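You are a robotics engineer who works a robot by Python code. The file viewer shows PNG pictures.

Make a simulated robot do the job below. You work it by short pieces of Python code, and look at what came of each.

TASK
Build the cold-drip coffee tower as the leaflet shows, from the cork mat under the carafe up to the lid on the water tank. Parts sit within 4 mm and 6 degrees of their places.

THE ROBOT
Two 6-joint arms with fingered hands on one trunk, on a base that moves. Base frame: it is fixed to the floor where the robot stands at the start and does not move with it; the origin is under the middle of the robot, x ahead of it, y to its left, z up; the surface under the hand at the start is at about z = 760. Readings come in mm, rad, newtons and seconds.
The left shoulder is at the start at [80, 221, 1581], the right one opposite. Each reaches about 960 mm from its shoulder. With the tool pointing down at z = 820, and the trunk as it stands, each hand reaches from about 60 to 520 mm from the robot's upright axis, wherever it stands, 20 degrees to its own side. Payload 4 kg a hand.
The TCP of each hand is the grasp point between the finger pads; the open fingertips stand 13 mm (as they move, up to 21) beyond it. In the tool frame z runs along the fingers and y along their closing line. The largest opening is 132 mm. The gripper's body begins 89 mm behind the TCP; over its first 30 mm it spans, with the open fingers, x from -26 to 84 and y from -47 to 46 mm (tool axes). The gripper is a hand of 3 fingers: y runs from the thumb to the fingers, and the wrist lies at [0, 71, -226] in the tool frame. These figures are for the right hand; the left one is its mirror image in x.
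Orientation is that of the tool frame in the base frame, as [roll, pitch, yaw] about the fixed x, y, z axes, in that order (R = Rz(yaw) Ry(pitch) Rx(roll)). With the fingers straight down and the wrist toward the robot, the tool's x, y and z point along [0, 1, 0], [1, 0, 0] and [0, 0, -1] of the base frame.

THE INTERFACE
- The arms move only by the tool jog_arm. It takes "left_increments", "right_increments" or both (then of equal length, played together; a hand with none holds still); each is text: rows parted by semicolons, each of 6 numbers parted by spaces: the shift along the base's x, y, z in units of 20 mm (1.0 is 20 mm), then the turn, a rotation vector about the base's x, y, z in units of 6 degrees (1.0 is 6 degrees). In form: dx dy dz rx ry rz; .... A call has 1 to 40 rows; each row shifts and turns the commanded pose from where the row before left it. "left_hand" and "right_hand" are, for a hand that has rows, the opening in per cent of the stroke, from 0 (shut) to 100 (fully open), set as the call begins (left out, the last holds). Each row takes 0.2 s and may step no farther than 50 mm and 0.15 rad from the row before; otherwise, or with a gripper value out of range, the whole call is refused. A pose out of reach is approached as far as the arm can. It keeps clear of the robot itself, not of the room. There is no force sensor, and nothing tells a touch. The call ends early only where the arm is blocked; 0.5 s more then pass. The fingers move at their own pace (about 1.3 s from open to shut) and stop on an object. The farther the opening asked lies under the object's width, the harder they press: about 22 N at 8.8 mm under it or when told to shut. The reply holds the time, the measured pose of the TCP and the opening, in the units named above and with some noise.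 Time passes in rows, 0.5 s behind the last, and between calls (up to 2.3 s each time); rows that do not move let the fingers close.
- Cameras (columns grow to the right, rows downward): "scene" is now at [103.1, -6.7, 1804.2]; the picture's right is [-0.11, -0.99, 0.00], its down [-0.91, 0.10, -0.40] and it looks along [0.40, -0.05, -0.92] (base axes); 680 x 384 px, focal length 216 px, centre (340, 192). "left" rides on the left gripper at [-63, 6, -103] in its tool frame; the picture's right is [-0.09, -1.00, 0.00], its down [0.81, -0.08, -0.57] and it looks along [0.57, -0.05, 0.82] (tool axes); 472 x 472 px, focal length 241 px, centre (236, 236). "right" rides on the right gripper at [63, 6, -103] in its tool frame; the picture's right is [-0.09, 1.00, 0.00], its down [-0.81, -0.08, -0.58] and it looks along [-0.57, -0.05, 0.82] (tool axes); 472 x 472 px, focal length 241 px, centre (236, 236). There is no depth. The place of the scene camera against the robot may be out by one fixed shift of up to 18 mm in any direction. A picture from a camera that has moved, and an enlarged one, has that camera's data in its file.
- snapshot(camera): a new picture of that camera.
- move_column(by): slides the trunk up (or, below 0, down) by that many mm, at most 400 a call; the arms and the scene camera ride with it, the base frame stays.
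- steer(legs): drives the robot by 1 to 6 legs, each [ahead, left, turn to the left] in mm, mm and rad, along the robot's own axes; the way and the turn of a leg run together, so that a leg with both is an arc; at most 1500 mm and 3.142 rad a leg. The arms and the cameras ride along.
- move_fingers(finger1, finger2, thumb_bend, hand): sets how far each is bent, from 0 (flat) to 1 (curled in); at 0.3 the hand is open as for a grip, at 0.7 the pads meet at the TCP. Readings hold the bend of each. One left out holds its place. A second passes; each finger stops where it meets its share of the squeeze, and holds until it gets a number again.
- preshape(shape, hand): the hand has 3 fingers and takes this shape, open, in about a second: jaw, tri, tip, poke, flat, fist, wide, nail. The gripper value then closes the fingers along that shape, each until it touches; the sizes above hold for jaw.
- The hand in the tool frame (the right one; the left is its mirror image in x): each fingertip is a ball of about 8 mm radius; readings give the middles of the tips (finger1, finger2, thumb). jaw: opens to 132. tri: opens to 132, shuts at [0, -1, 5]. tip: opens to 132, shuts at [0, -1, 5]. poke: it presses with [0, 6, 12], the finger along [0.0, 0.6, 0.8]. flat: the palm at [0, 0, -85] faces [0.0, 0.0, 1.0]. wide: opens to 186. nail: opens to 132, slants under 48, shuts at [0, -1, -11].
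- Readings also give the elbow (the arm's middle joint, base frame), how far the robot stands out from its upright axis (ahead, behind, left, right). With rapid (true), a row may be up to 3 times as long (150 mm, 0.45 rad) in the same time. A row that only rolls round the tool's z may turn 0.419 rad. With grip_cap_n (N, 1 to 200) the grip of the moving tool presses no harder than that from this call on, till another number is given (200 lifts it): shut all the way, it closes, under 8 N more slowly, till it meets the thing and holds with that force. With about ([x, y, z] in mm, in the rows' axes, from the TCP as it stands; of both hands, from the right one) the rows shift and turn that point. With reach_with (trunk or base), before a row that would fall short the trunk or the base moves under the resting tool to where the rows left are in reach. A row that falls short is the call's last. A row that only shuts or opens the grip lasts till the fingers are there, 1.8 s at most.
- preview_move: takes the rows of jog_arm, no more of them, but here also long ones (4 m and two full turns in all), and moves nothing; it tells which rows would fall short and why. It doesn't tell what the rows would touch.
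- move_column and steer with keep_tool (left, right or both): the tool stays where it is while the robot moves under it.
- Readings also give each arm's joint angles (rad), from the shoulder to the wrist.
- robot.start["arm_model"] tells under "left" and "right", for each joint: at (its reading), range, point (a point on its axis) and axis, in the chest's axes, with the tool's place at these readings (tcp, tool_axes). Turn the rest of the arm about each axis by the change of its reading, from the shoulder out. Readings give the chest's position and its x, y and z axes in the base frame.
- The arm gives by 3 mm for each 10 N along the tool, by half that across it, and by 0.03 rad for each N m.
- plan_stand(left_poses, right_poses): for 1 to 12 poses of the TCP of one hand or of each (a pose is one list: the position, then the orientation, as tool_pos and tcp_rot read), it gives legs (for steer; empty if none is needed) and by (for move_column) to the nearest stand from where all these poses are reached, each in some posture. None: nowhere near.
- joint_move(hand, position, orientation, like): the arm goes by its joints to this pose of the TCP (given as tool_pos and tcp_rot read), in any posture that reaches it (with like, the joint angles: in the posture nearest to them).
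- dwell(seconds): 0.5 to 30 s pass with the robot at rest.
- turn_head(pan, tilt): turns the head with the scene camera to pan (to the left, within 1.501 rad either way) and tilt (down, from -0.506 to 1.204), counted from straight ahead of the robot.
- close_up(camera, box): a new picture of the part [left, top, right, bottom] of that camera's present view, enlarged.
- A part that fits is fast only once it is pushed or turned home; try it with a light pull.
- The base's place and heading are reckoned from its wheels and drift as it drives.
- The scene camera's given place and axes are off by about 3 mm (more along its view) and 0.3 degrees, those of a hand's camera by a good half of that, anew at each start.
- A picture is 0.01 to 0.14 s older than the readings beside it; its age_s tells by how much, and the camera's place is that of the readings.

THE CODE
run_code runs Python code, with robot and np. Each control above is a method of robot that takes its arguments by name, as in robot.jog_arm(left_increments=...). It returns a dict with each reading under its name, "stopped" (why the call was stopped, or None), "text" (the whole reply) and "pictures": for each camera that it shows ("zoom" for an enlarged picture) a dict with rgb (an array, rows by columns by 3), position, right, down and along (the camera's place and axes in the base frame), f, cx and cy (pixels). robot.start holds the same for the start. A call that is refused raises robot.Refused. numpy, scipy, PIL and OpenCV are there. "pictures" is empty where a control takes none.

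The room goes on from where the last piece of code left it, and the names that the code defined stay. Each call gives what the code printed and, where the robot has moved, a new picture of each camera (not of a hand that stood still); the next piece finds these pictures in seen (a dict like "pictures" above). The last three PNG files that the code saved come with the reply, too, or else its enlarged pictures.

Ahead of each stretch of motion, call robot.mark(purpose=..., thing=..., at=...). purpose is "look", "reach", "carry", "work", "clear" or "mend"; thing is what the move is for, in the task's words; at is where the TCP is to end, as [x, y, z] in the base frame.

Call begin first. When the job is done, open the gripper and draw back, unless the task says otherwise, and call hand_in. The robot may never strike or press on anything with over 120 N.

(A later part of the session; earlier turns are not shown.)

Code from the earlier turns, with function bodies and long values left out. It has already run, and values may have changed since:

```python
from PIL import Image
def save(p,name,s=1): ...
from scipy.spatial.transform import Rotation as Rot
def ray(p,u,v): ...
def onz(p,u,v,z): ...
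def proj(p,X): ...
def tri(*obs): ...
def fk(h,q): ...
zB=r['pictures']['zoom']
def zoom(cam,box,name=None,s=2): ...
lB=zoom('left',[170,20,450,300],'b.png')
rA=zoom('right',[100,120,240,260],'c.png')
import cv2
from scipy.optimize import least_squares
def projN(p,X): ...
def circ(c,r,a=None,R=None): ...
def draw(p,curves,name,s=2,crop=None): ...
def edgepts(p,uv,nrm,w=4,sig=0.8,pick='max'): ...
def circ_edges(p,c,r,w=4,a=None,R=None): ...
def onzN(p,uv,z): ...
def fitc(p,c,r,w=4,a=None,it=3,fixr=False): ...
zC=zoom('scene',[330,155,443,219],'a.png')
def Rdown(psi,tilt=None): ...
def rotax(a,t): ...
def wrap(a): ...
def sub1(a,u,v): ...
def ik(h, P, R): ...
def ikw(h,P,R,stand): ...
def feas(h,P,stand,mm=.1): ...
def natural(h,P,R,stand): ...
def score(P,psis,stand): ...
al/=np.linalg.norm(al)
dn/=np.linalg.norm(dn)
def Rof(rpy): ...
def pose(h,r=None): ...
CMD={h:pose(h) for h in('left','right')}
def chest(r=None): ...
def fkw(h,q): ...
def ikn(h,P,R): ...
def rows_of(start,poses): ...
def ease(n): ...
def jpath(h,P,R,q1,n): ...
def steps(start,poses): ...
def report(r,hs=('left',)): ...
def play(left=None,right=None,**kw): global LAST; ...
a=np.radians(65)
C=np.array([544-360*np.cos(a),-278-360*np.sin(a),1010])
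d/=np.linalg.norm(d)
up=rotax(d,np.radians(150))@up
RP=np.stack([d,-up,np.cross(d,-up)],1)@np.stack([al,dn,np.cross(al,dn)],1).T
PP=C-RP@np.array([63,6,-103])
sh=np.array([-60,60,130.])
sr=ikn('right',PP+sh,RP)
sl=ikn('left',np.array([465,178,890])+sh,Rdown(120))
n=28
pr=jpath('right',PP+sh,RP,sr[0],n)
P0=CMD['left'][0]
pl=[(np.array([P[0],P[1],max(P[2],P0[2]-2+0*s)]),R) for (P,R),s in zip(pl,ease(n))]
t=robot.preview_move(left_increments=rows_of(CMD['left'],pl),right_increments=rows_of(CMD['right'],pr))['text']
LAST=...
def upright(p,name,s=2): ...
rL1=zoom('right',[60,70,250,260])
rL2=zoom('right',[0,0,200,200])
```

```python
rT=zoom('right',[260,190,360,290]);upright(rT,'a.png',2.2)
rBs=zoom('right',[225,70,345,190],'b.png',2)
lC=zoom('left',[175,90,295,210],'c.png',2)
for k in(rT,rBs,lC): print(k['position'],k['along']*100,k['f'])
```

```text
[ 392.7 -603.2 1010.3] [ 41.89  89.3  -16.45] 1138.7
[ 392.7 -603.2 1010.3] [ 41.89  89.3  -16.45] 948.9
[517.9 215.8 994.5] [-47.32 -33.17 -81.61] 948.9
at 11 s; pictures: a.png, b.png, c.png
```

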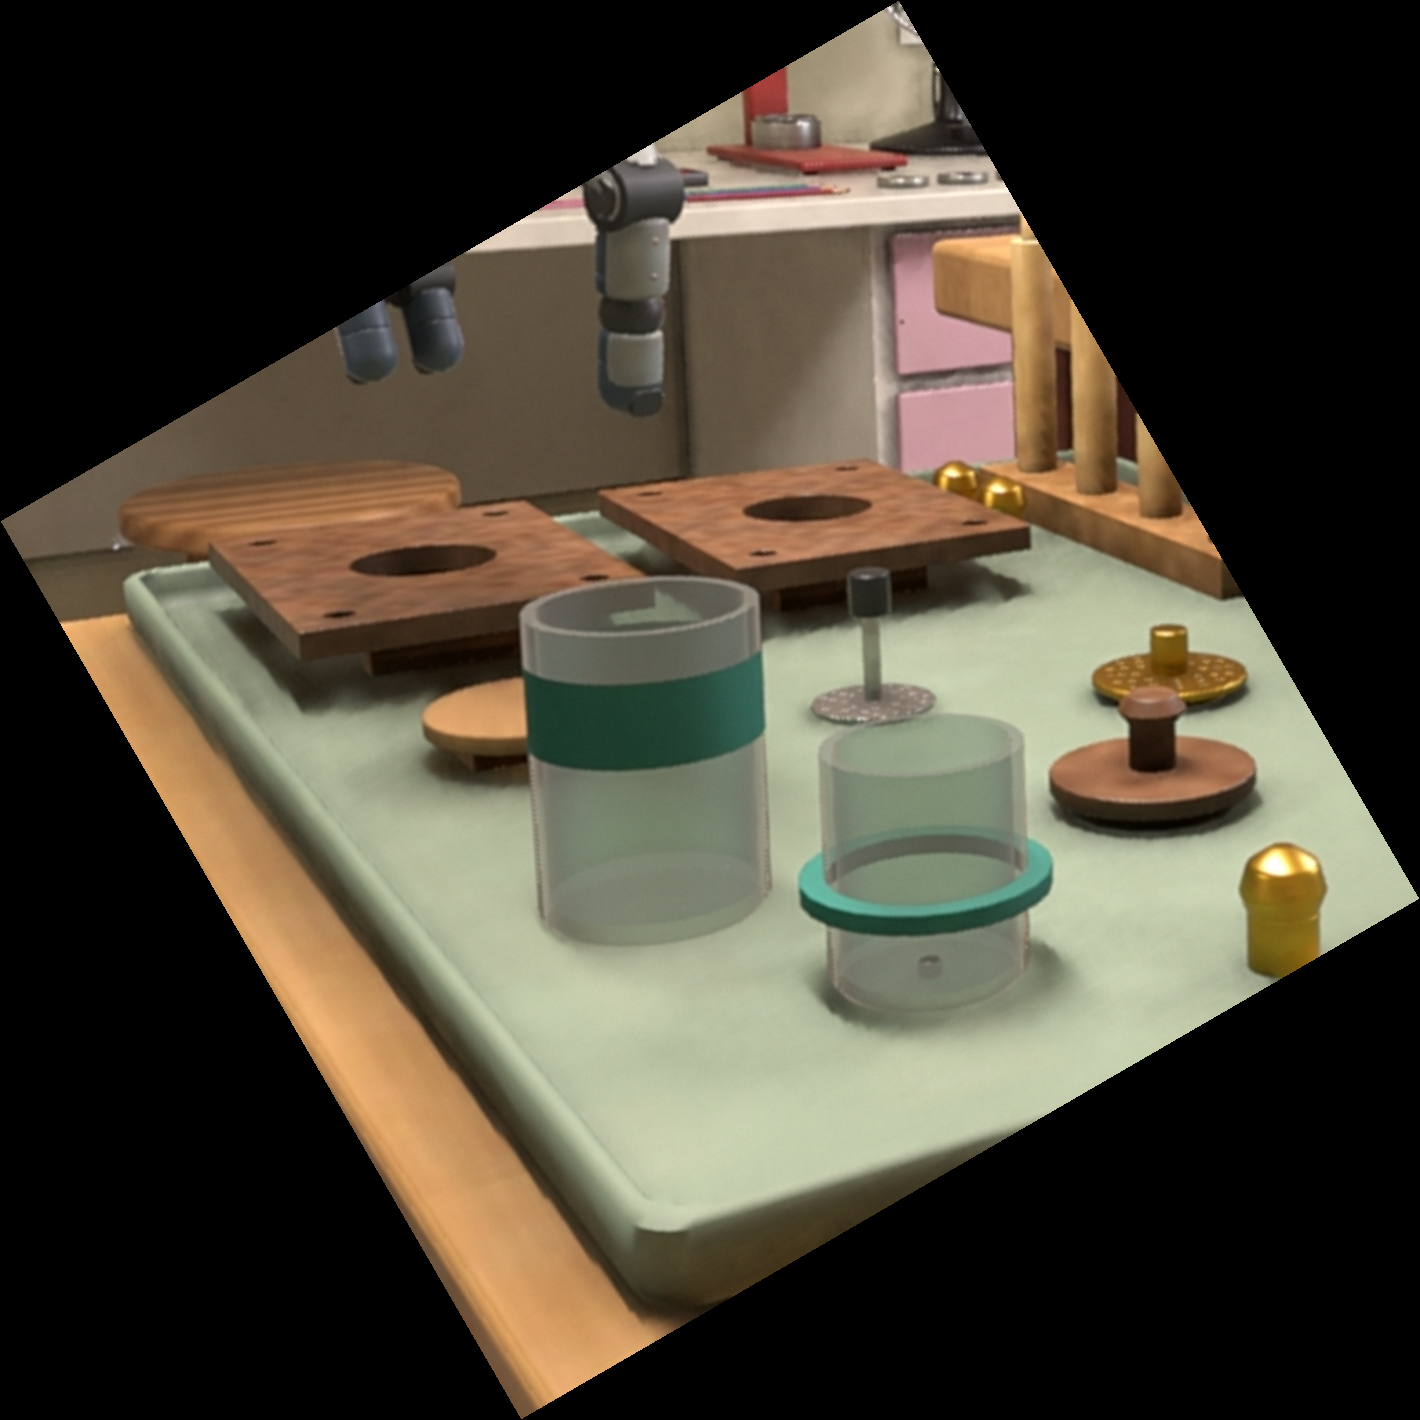

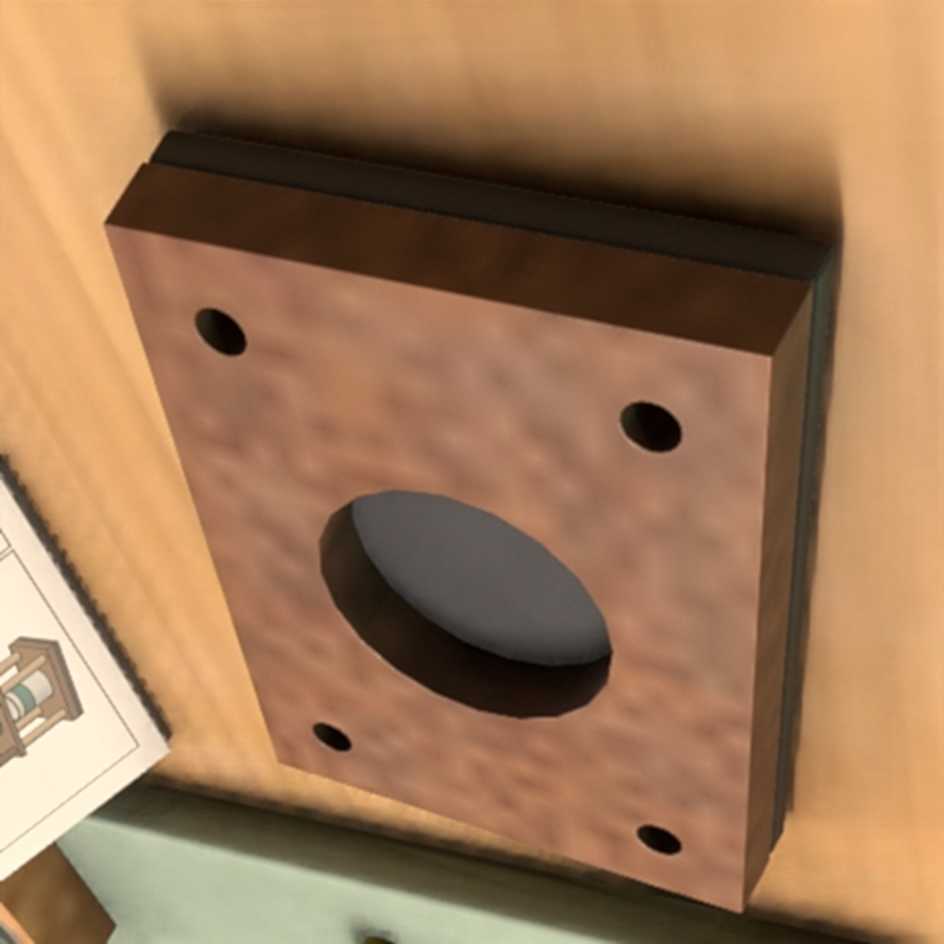

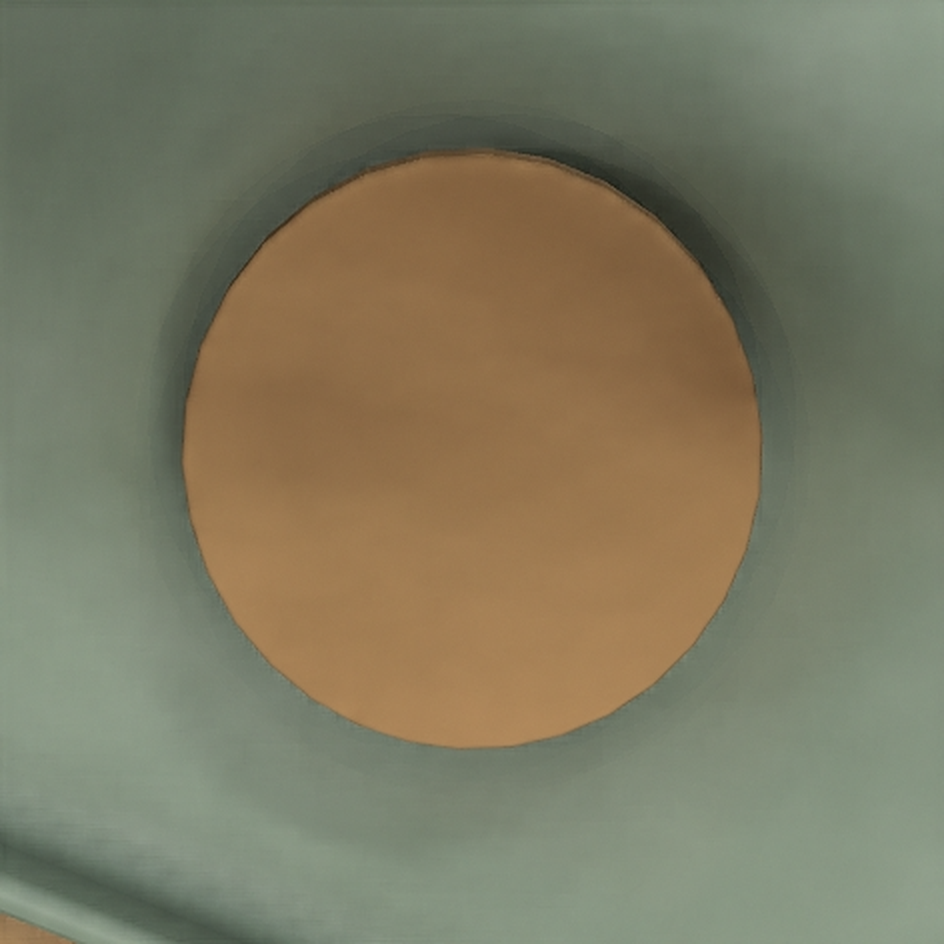

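```python
sB=zoom('scene',[322,158,435,222],'a.png')
sT=zoom('scene',[240,130,353,194],'b.png')
sU=zoom('scene',[240,178,353,242],'c.png')
for k in(sB,sT,sU): print(k['position'],k['along']*100,k['f'])
```

```text
[ 162.6  -67.2 1675.5] [ 40.15  -4.44 -91.48] 1299.0
[ 162.6  -67.2 1675.5] [ 40.15  -4.44 -91.48] 1299.0
[ 162.6  -67.2 1675.5] [ 40.15  -4.44 -91.48] 1299.0
at 11 s; pictures: a.png, b.png, c.png
```

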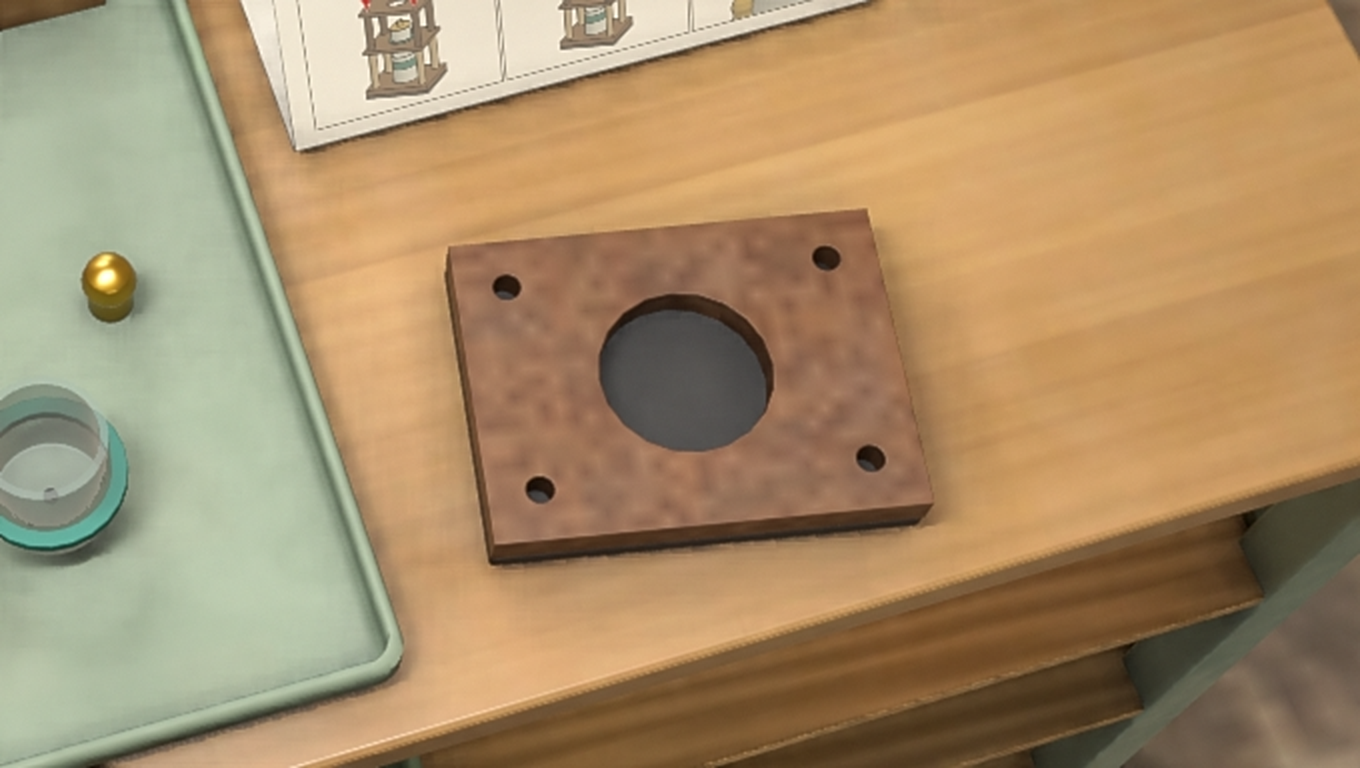

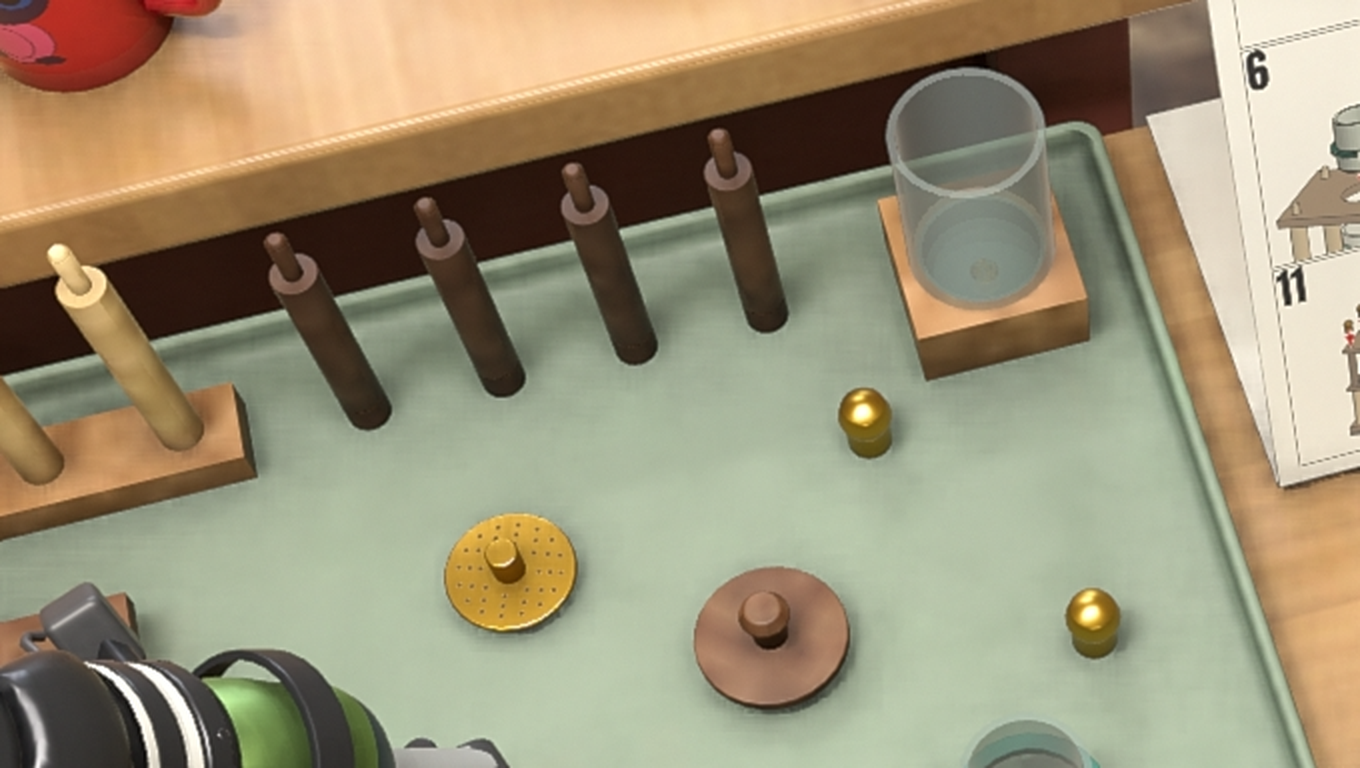

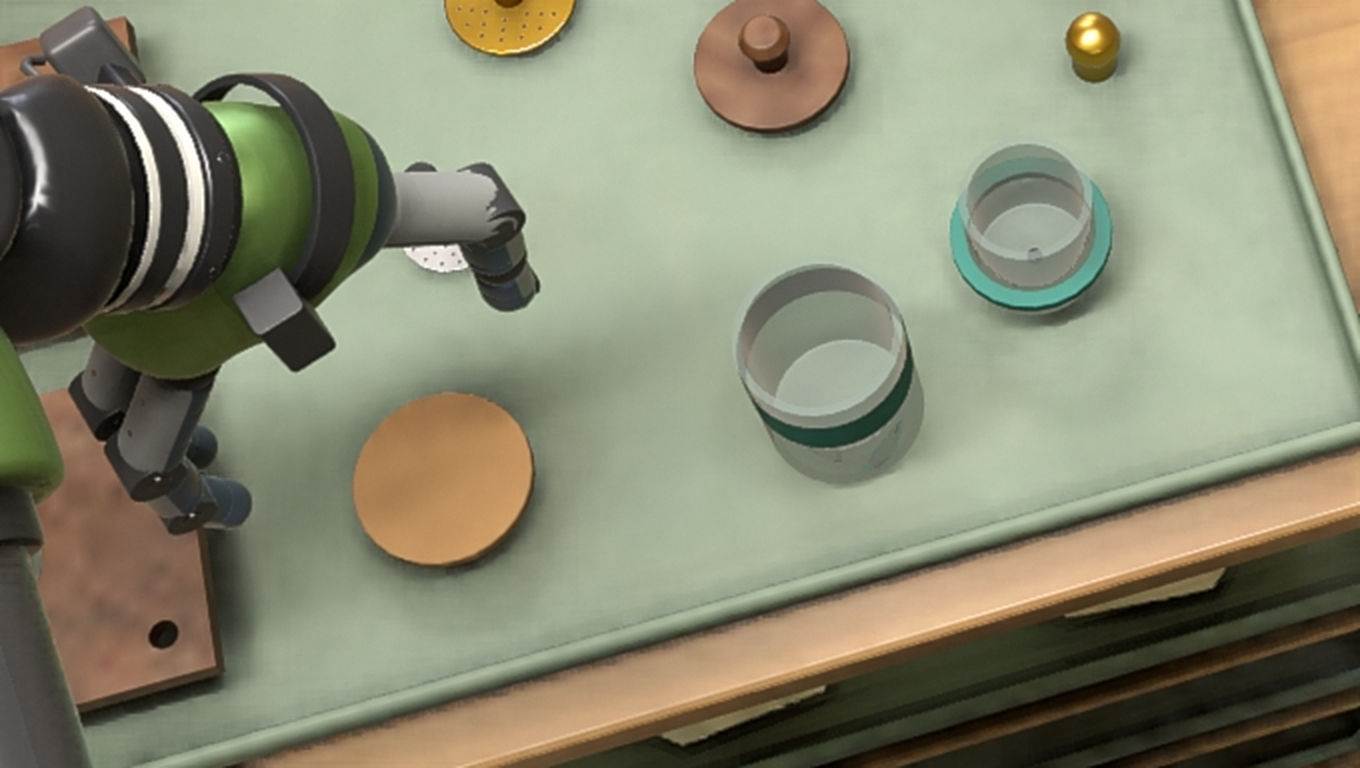

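```python
OBS=[];PT={};CAL={c:np.zeros(6) for c in('scene','left','right')};SHOT={}
def camM(p): return np.stack([p['right'],p['down'],p['along']],1)
def apply(p,cal,shot=None,drift=None):
    M=camM(p);U,_,Vt=np.linalg.svd(M);M=U@Vt
    pos=p['position']+M@cal[:3];M=M@Rot.from_rotvec(cal[3:]*np.pi/180).as_matrix()
    if shot is not None: pos=pos+shot[:3];M=Rot.from_rotvec(shot[3:]*np.pi/180).as_matrix()@M
    if drift is not None:
        Rz=rotax([0,0,1],np.radians(drift[2]));pos=Rz@pos+[drift[0],drift[1],0];M=Rz@M
    q=dict(p);q.update(position=pos,right=M[:,0],down=M[:,1],along=M[:,2]);return q
def key(p): return tuple(np.round(np.r_[p['position'],p['along']],4))
def addc(p,cam,name,c,r,w=4,stand=1,cal=False,a=None,sig=.3):
    q=cor(p,cam) if cal else p
    c,r,e=fitc(q,c,r,w,a);uv=proj(q,c)
    OBS.append(dict(p={k:v for k,v in p.items() if k!='rgb'},cam=cam,name=name,uv=uv,stand=stand,sig=sig,r=r,z=c[2]))
    PT.setdefault(name,c.copy());print(cam,name,c,round(r,2),round(e,2));return c,r
DR=np.zeros(3)
def cor(p,cam,shot=False): return apply(p,CAL[cam],SHOT.get(key(p)) if shot else None)
def BA(st=.3,sr=.06,verbose=True):
    global DR
    names=sorted({o['name'] for o in OBS});keys=sorted({key(o['p']) for o in OBS});cams=list(CAL)
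    x0=np.r_[np.concatenate([CAL[c] for c in cams]),DR,np.concatenate([PT[n] for n in names]),np.concatenate([SHOT.get(k,np.zeros(6)) for k in keys])]
    ni={n:21+3*i for i,n in enumerate(names)};ki={k:21+3*len(names)+6*i for i,k in enumerate(keys)}
    grp={}
    for o in OBS: grp.setdefault(key(o['p']),[]).append(o)
    pri=np.r_[10,10,10,.3,.3,.3,1.7,1.7,2.2,.17,.17,.17,1.7,1.7,2.2,.17,.17,.17,3,3,.4]
    def res(x,raw=False):
        out=[]
        for k,os_ in grp.items():
            o=os_[0];ci=cams.index(o['cam'])*6
            q=apply(o['p'],x[ci:ci+6],x[ki[k]:ki[k]+6],x[18:21] if o['stand']==0 else None);M=camM(q)
            for o in os_:
                v=(x[ni[o['name']]:ni[o['name']]+3]-q['position'])@M
                out.append((np.array([o['p']['cx'],o['p']['cy']])+o['p']['f']*v[:2]/v[2]-o['uv'])/o['sig'])
        if raw: return out
        ex=[]
        for g in FLAT:
            zs=np.array([x[ni[n]+2] for n in g if n in ni])
            if len(zs)>1: ex+=list((zs-zs.mean())/.1)
        return np.r_[np.concatenate(out),x[:21]/pri,(x[21+3*len(names):].reshape(-1,6)/[st,st,st,sr,sr,sr]).ravel(),ex,(x[21:21+3*len(names)]-x0[21:21+3*len(names)])/100]
    f=least_squares(res,x0,loss='soft_l1',f_scale=2.5);x=f.x
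    for i,c in enumerate(cams): CAL[c]=x[6*i:6*i+6]
    DR=x[18:21]
    for n in names: PT[n]=x[ni[n]:ni[n]+3]
    for k in keys: SHOT[k]=x[ki[k]:ki[k]+6]
    sd=np.sqrt(np.diag(np.linalg.inv(f.jac.T@f.jac)))
    if verbose:
        for i,c in enumerate(cams): print(c,CAL[c],'sd',sd[6*i:6*i+6])
        print('drift',DR,'cost',f.cost)
        for n in names: print(n,PT[n],sd[ni[n]:ni[n]+3])
        for k,os_ in grp.items(): print(os_[0]['cam'],len(os_),SHOT[k])
        rr=res(x,True);oo=[o for os_ in grp.values() for o in os_]
        print([(o['cam'],o['name'],r_) for o,r_ in zip(oo,rr) if np.abs(r_).max()>2.5])
FLAT=[['bNL','bFL','bFR','bNR','bC'],['p1NL','p1FL','p1FR','p1NR','p1C','p2NL','p2FL','p2FR','p2NR','p2C']]
def addpx(p,cam,stand,z,lst,s=2):
    for name,u,v,r in lst: addc(p,cam,name,onz(p,u/s,v/s,z),r,w=8 if r>10 else 4,stand=stand)
addpx(rA,'right',0,786,[('bNL',245,304,5.2),('bFL',617,272,5.2),('bFR',705,737,5.2),('bNR',394,760,5.2),('bC',494,533,33)])
addpx(zC,'scene',0,786,[('bNL',522,490,5),('bFL',490,314,5),('bFR',769,288,5),('bNR',809,462,5),('bC',648,388,33)])
addpx(sB,'scene',1,786,[('bNL',540,489,5),('bFL',507,287,5),('bFR',826,258,5),('bNR',871,458,5),('bC',686,372,33)])
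addpx(rBs,'right',1,786,[('bNL',659,839,5.2),('bFL',332,737,5.2),('bFR',220,331,5.2),('bNR',651,426,5.2),('bC',468,610,33)])
addpx(lB,'left',0,790,[('p2FR',91,338,5.2),('p2NR',358,314,5.2),('p2NL',353,659,5.2),('p2FL',144,673,5.2),('p2C',237,513,25.4),('p1FR',557,297,5.2),('p1NR',839,272,5.2),('p1FL',509,648,5.2),('p1C',653,481,25.4)])
addpx(zB,'scene',0,790,[('p2FR',347,89,5),('p2NR',378,260,5),('p2C',217,212,25),('p1FR',402,391,5),('p1NR',436,581,5),('p1NL',124,668,5),('p1FL',98,473,5),('p1C',267,527,25)])
addpx(zB,'scene',0,783,[('cork',669,448,31.5)]);addpx(sU,'scene',1,783,[('cork',444,479,31.5)]);addpx(sU,'scene',1,790,[('p1NR',163,634,5)])
addpx(lC,'left',1,783,[('cork',472,445,31.5)])
lP=zoom('left',[0,0,170,170],'a.png')
k=472/170
addpx(lP,'left',1,790,[('p1NR',104*k,139*k,5.2),('p1FR',124.5*k,10*k,5.2)],s=1)
BA()
```

```text
right bNL [ 504.09 -212.96  786.  ] 5.33 0.05
right bFL [ 589.03 -213.54  786.  ] 5.44 0.05
right bFR [ 587.99 -338.53  786.  ] 5.21 0.04
right bNR [ 503.27 -337.9   786.  ] 5.15 0.05
right bC [ 546.11 -275.61  786.  ] 33.02 0.12
scene bNL [ 505.93 -224.25  786.  ] 5.15 0.05
scene bFL [ 589.8 -224.9  786. ] 5.12 0.06
scene bFR [ 588.7  -348.88  786.  ] 5.12 0.03
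scene bNR [ 504.86 -348.16  786.  ] 5.16 0.03
scene bC [ 547.26 -286.48  786.  ] 32.68 0.1
scene bNL [ 506.88 -224.89  786.  ] 5.23 0.05
scene bFL [ 590.77 -225.6   786.  ] 5.2 0.04
scene bFR [ 589.64 -349.55  786.  ] 5.18 0.04
scene bNR [ 505.73 -348.82  786.  ] 5.22 0.05
scene bC [ 548.19 -287.16  786.  ] 32.73 0.11
right bNL [ 507.86 -218.48  786.  ] 4.91 0.16
right bFL [ 592.4 -219.4  786. ] 4.83 0.18
right bFR [ 590.9  -343.34  786.  ] 5.2 0.08
right bNR [ 506.27 -342.32  786.  ] 5.23 0.07
right bC [ 549.18 -281.05  786.  ] 32.74 0.13
left p2FR [640.9  311.71 790.  ] 5.28 0.06
left p2NR [557.3  297.22 790.  ] 5.16 0.04
left p2NL [535.73 420.67 790.  ] 5.04 0.05
left p2FL [619.43 435.23 790.  ] 5.06 0.08
left p2C [588.4  366.04 790.  ] 25.37 0.1
left p1FR [496.57 286.59 790.  ] 5.18 0.04
left p1NR [412.89 272.   790.  ] 5.13 0.04
left p1FL [474.93 410.07 790.  ] 5.07 0.05
left p1C [443.92 340.98 790.  ] 25.23 0.12
scene p2FR [640.34 305.43 790.  ] 4.74 0.06
scene p2NR [557.75 290.89 790.  ] 4.6 0.05
scene p2C [588.15 359.22 790.  ] 24.91 0.11
scene p1FR [497.64 280.26 790.  ] 4.63 0.03
scene p1NR [414.72 265.6  790.  ] 4.74 0.05
scene p1NL [393.03 388.09 790.  ] 4.8 0.06
scene p1FL [475.98 402.7  790.  ] 4.67 0.04
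scene p1C [445.21 333.97 790.  ] 25.01 0.09
scene cork [463.23 172.8  783.  ] 31.63 0.09
scene cork [464.41 172.13 783.  ] 31.65 0.1
scene p1NR [415.86 265.55 790.  ] 4.85 0.04
left cork [468.93 183.28 783.  ] 32.27 0.26
left p1NR [415.63 274.82 790.  ] 5.19 0.04
left p1FR [499.85 289.36 790.  ] 5.33 0.05
scene [-9.61  2.66 -0.68  0.16  0.05  0.09] sd [3.02 3.06 2.25 0.17 0.16 0.1 ]
left [-0.06  1.66  0.12 -0.04  0.05 -0.06] sd [0.89 1.22 1.41 0.14 0.11 0.1 ]
right [ 0.17  0.97  3.05 -0.18  0.08  0.14] sd [0.92 1.42 1.29 0.11 0.11 0.1 ]
drift [ 0.54  0.13 -0.09] cost 5.5017593781619505
bC [ 547.87 -278.32  788.01] [0.88 0.81 1.57]
bFL [ 590.62 -216.91  788.07] [0.88 0.78 1.58]
bFR [ 589.15 -340.76  788.11] [0.88 0.83 1.58]
bNL [ 506.65 -215.99  788.08] [0.9  0.8  1.57]
bNR [ 505.24 -339.75  788.09] [0.89 0.85 1.57]
cork [466.82 181.68 780.01] [0.77 0.79 1.74]
p1C [446.72 340.83 794.47] [0.96 0.98 1.81]
p1FL [477.43 409.11 794.49] [1.   1.09 1.81]
p1FR [498.8  287.13 794.48] [0.81 0.89 1.81]
p1NL [394.82 394.76 794.48] [1.13 1.06 1.81]
p1NR [416.08 272.74 794.47] [0.93 0.9  1.8 ]
p2C [589.38 365.63 794.47] [0.82 1.05 1.81]
p2FL [620.08 433.95 794.48] [0.93 1.23 1.81]
p2FR [641.26 311.94 794.48] [0.73 0.99 1.81]
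p2NL [537.41 419.58 794.48] [0.96 1.16 1.81]
p2NR [558.74 297.63 794.48] [0.76 0.93 1.81]
right 5 [-0.02 -0.05 -0.   -0.01  0.   -0.02]
scene 14 [ 0.01  0.01 -0.01 -0.   -0.01  0.02]
scene 7 [-0.01 -0.    0.    0.    0.   -0.03]
right 5 [-0.    0.02 -0.03  0.    0.01  0.03]
left 9 [ 0.02  0.04 -0.    0.01 -0.    0.  ]
left 3 [ 0.01 -0.01  0.03 -0.   -0.    0.01]
[]
at 11 s; pictures: a.png
```

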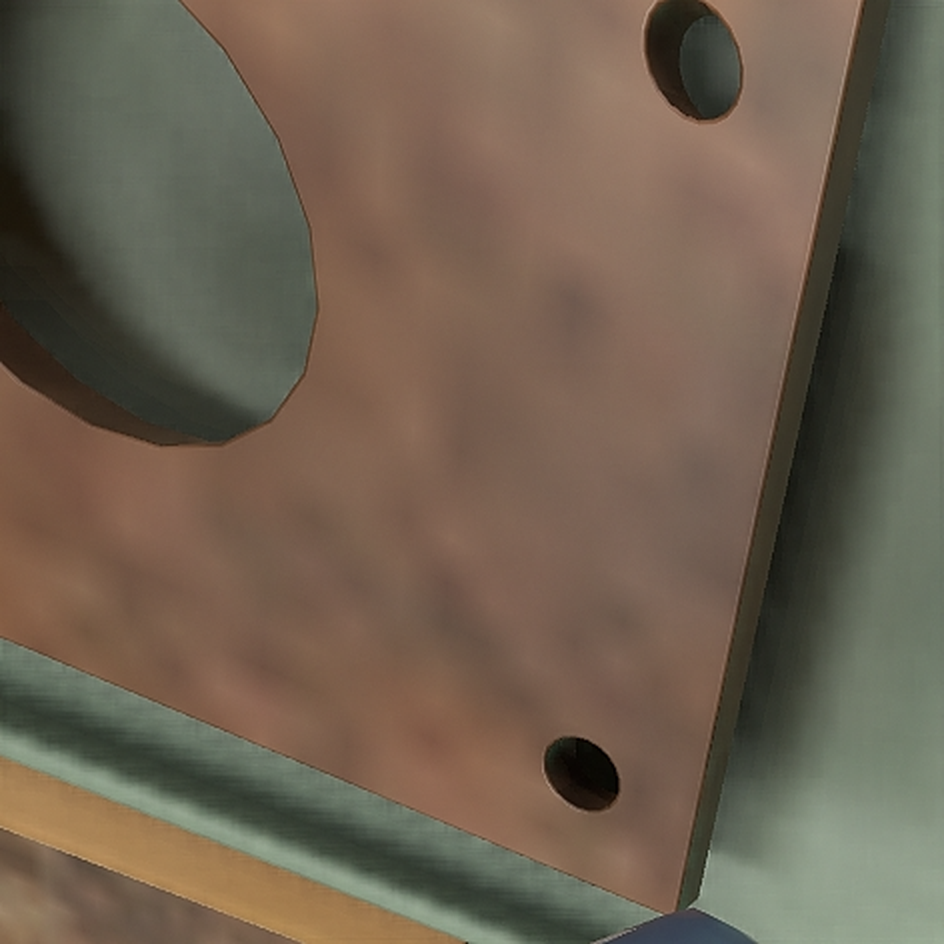

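```python
def level(p,center,half,n=900):
    # virtual upright pinhole view of picture p, looking at a 3D point
    d=np.array(center,float)-p['position'];D=np.linalg.norm(d);d/=D
    rt=np.cross(d,[0,0,1.]);rt/=np.linalg.norm(rt);dw=np.cross(d,rt);f=n/2*D/half
    q=dict(position=p['position'],right=rt,down=dw,along=d,f=f,cx=n/2,cy=n/2)
    u,v=np.meshgrid(np.arange(n)+.5,np.arange(n)+.5)
    X=p['position']+d+(u.ravel()[:,None]-n/2)/f*rt+(v.ravel()[:,None]-n/2)/f*dw
    uv=projN(p,X).reshape(n,n,2).astype('float32')-.5
    q['rgb']=cv2.remap(np.asarray(p['rgb']).astype('uint8'),uv[...,0],uv[...,1],cv2.INTER_CUBIC);return q
def look(cam,center,half,raw=False):
    s=robot.snapshot(camera=cam)['pictures'][cam];q=cor(s,cam);uv=proj(q,center)
    W,Hh=s['rgb'].shape[1],s['rgb'].shape[0]
    cs=np.array(center,float)+half*np.array([[1,0,0],[-1,0,0],[0,1,0],[0,-1,0],[0,0,1],[0,0,-1]])
    hw=np.abs(projN(q,cs)-uv).max()*1.1;hw=min(max(hw,Hh/12),Hh/2);ww=hw*W/Hh
    u=min(max(uv[0],ww),W-ww);v=min(max(uv[1],hw),Hh-hw)
    p=zoom(cam,[max(0,u-ww),max(0,v-hw),min(W,u+ww),min(Hh,v+hw)])
    return p if raw else cor(p,cam,True)
def sphere_out(p,c,r):
    d=np.array(c)-p['position'];D=np.linalg.norm(d);d=d/D;a=np.cross(d,[.3,.2,.9]);a/=np.linalg.norm(a);R=np.stack([a,np.cross(d,a),d],1)
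    return circ(np.array(c)-d*r*r/D,r*np.sqrt(1-r*r/D/D),R=R)
c,r_,e=fitc(cor(lC,'left'),PT['cork'],32,w=10);print(c,r_,e)
draw(cor(lC,'left'),[circ(c,r_)],'a.png')
q=level(look('right',PT['cork'],45),PT['cork'],45);draw(q,[circ(PT['cork'],31.7),circ(PT['cork']-[0,0,6],31.7)],'b.png',1)
p=cor(zoom('left',[60,100,400,300]),'left');P,R=pose('left')
draw(p,[sphere_out(p,P+R@np.array(t),8) for t in LAST['left_fingertips']],'c.png',2.5)
```

```text
[465.86 180.96 780.01] 32.01423508569782 0.07621511395098324
at 11 s; pictures: a.png, b.png, c.png
```

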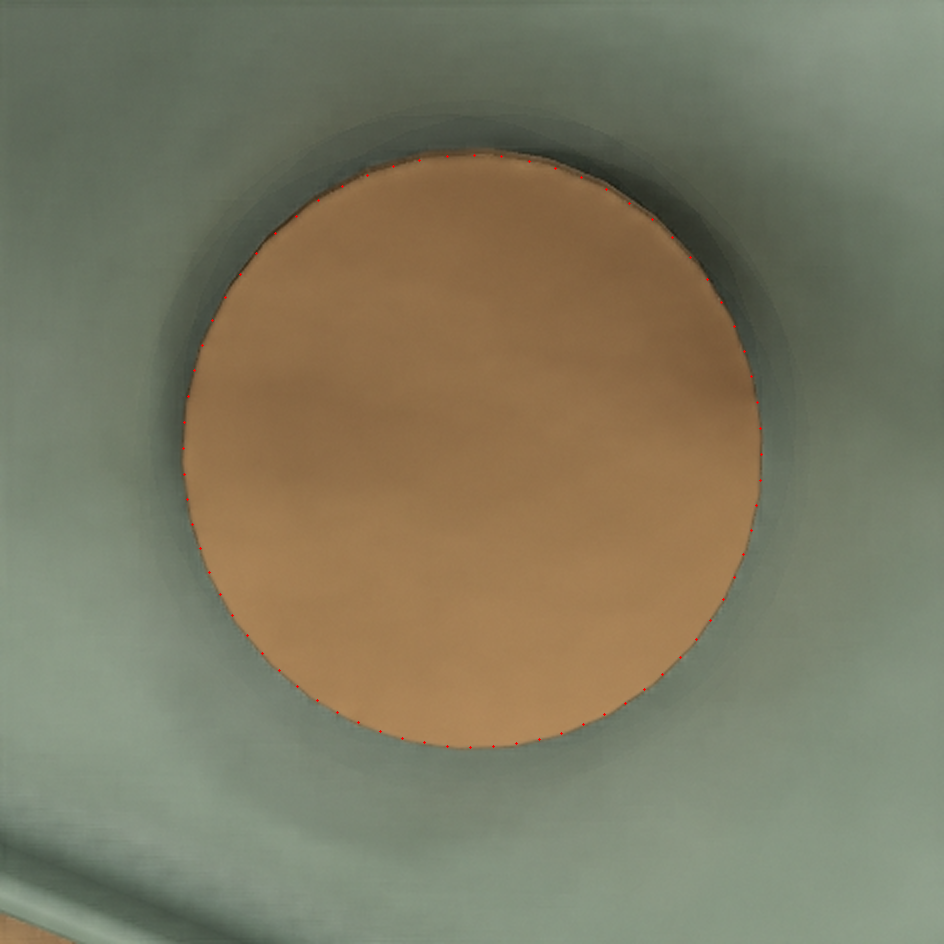

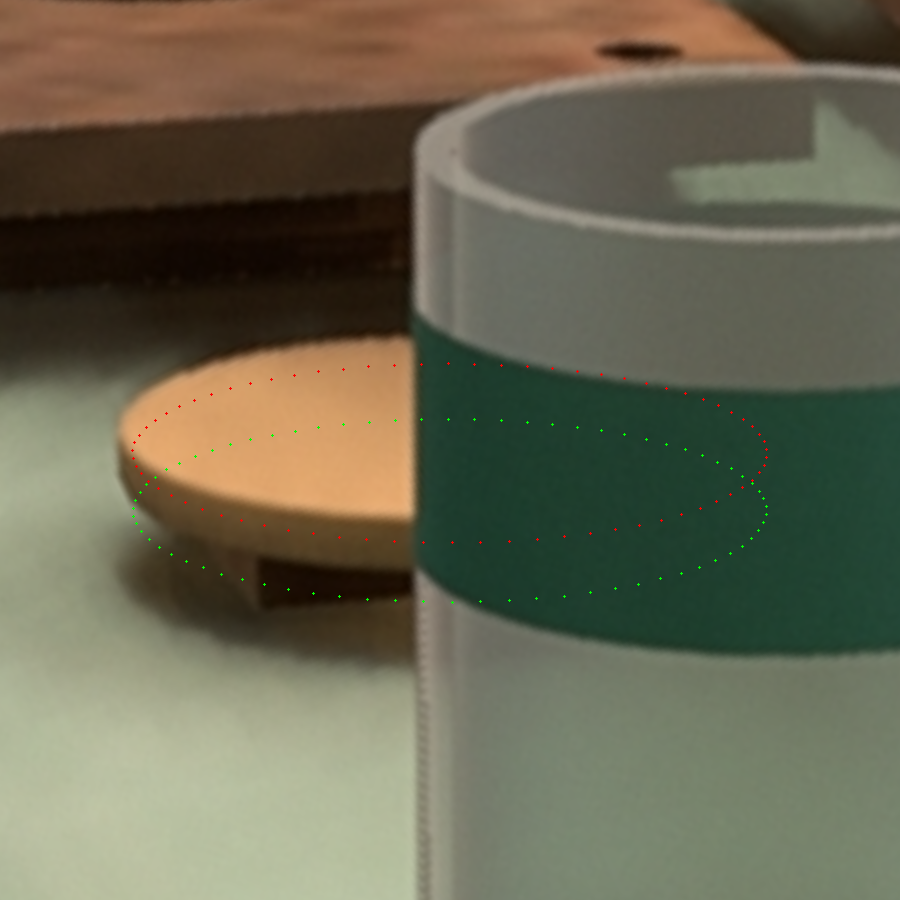

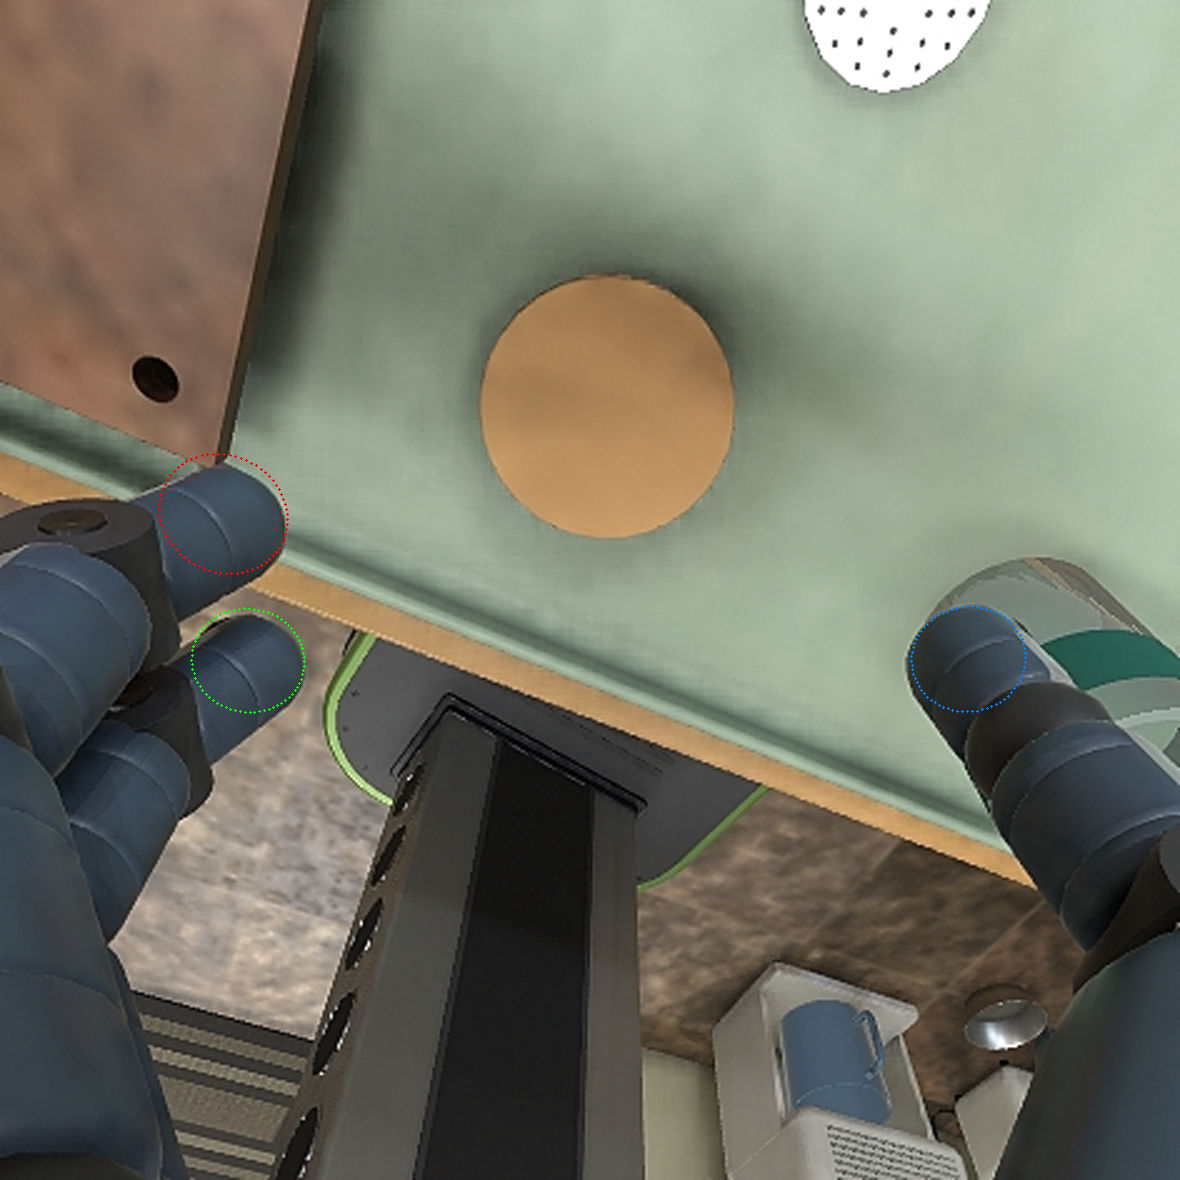

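```python
OBS[:]=[o for o in OBS if not(o['cam']=='left' and o['name']=='cork')]
addc(lC,'left','cork',[465.9,181,780],32,w=4,cal=True)
rK=look('right',[480,260,790],70,raw=True)
addc(rK,'right','cork',[465.6,181,783],31.7,w=4,cal=True,a=np.radians(np.linspace(100,260,30)),sig=1.0) if False else None
q=cor(rK,'right')
for n in('p1NR','p1FR','p1C','p2NR'):
    print(n,proj(q,PT[n]))
draw(q,[circ(PT[n],25 if n[-1]=='C' else 5) for n in PT if n[0]=='p']+[circ([465.6,181,783],31.7)],'a.png',2.5)
```

```text
left cork [465.82 180.95 780.  ] 32.0 0.06
p1NR [340.31 296.37]
p1FR [202.22 240.91]
p1C [282.65 299.47]
p2NR [111.17 204.37]
at 11 s; pictures: a.png
```

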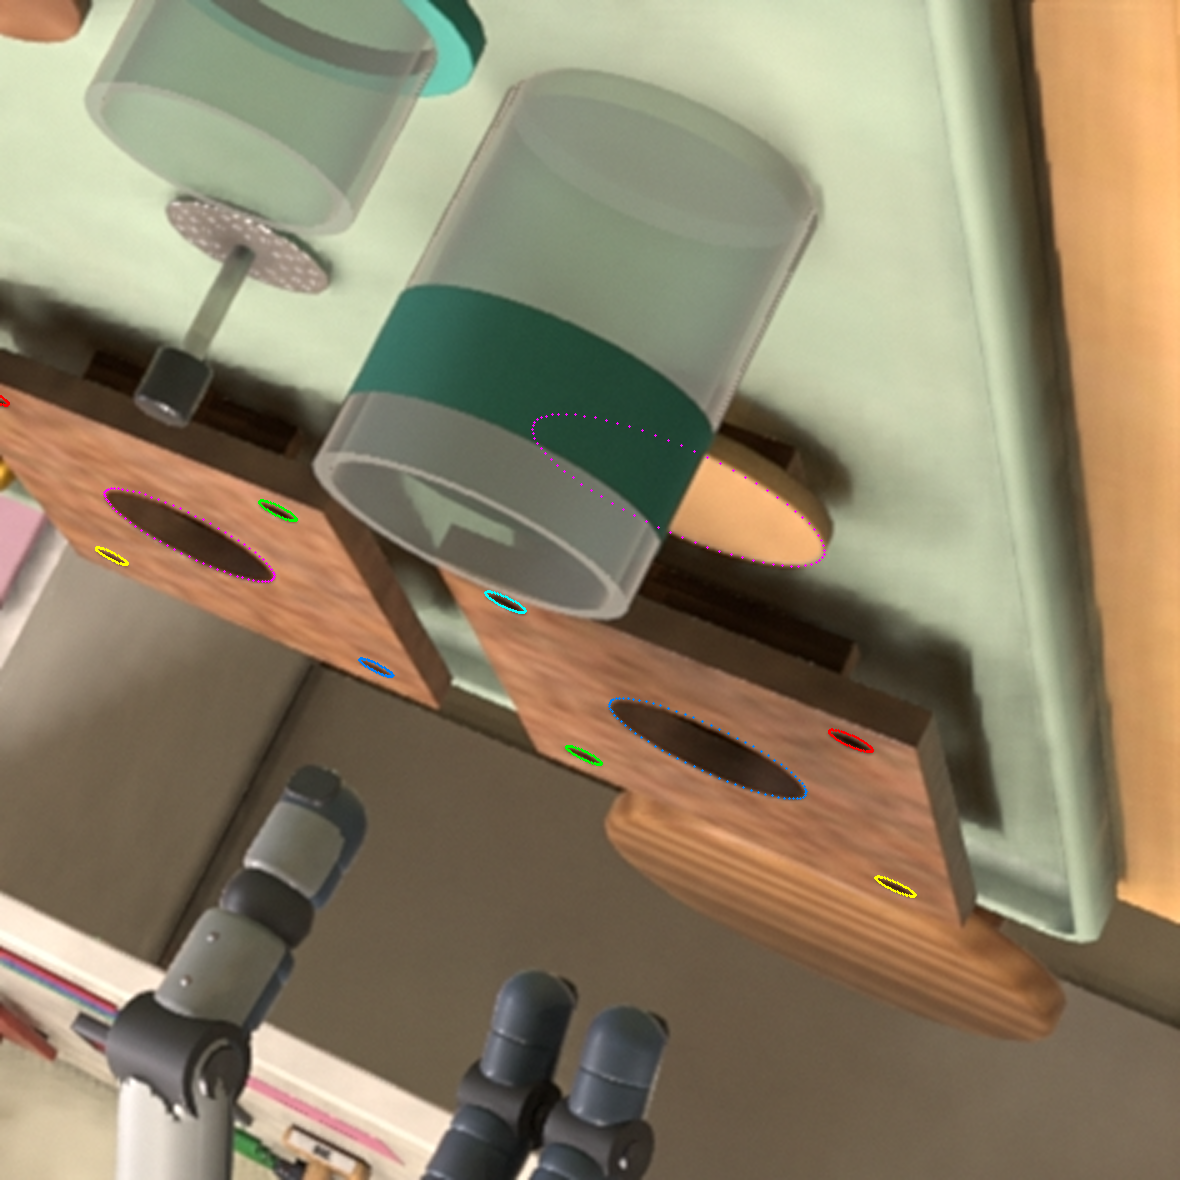

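```python
for n in('p1NR','p1FR','p1C','p2NR','p2C','p1NL','p1FL','p2NL'):
    addc(rK,'right',n,PT[n],25 if n[-1]=='C' else 4.9,w=2.5,cal=True,sig=.5)
BA()
q=level(cor(rK,'right',True),PT['cork'],45);draw(q,[circ(PT['cork'],31.7),circ(PT['cork']-[0,0,5],31.7),circ(PT['cork']-[0,0,17],31.7)],'a.png',1)
q=level(cor(rBs,'right',True),PT['bC'],100);B=PT['bC']
def rect(c,a,b,yaw=0,n=40):
    t=np.linspace(-1,1,n);P=np.r_[np.c_[t*a,0*t+b],np.c_[t*a,0*t-b],np.c_[0*t+a,t*b],np.c_[0*t-a,t*b]]
    return np.c_[P,np.zeros(len(P))]@rotax([0,0,1],np.radians(yaw)).T+c
draw(q,[circ(B,32.7),circ(B-[0,0,16],32.7),rect(B,60,80,-.65),rect(B-[0,0,16],60,80,-.65),rect(B-[0,0,26],60,80,-.65)],'b.png',1)
```

```text
right p1NR [415.89 274.03 794.47] 4.47 0.35
right p1FR [498.9  288.17 794.48] 4.69 0.4
right p1C [446.72 342.06 794.47] 23.98 0.43
right p2NR [558.97 299.26 794.48] 4.53 0.38
right p2C [589.59 367.38 794.47] 23.71 0.47
right p1NL [394.6  396.02 794.48] 4.84 0.44
right p1FL [477.52 410.45 794.49] 4.99 0.29
right p2NL [537.57 421.08 794.48] 5.0 0.33
scene [-8.94  2.46 -0.54  0.15  0.02  0.09] sd [2.6  2.9  2.01 0.16 0.14 0.08]
left [ 0.01  1.79  0.07 -0.04  0.05 -0.06] sd [0.84 1.11 1.21 0.14 0.11 0.1 ]
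right [ 0.32  0.83  3.28 -0.16  0.06  0.15] sd [0.76 1.22 1.12 0.09 0.09 0.08]
drift [ 0.63 -0.09 -0.08] cost 5.621537841986705
bC [ 548.02 -278.36  787.89] [0.7  0.78 1.15]
bFL [ 590.77 -216.98  787.94] [0.66 0.76 1.15]
bFR [ 589.27 -340.78  787.97] [0.73 0.8  1.15]
bNL [ 506.83 -216.05  787.96] [0.7  0.76 1.15]
bNR [ 505.38 -339.76  787.97] [0.75 0.81 1.15]
cork [466.24 181.13 781.98] [0.73 0.77 1.31]
p1C [446.74 340.7  794.65] [0.87 0.9  1.32]
p1FL [477.46 408.98 794.67] [0.9  0.97 1.32]
p1FR [498.79 287.01 794.66] [0.76 0.83 1.31]
p1NL [394.78 394.6  794.66] [0.95 0.97 1.32]
p1NR [416.09 272.63 794.65] [0.83 0.85 1.31]
p2C [589.35 365.51 794.66] [0.79 0.93 1.32]
p2FL [620.06 433.8  794.66] [0.9  1.06 1.32]
p2FR [641.23 311.83 794.66] [0.72 0.88 1.32]
p2NL [537.42 419.43 794.66] [0.89 1.02 1.32]
p2NR [558.73 297.52 794.67] [0.74 0.85 1.32]
right 5 [-0.01 -0.06  0.   -0.01  0.   -0.02]
scene 14 [ 0.01  0.01 -0.02 -0.   -0.01  0.02]
scene 7 [-0.01 -0.01  0.02  0.    0.   -0.02]
right 13 [ 0.    0.02 -0.03  0.    0.01  0.02]
left 9 [0.01 0.04 0.01 0.   0.   0.01]
left 3 [ 0.   -0.01  0.02 -0.   -0.    0.  ]
[]
at 11 s; pictures: a.png, b.png
```

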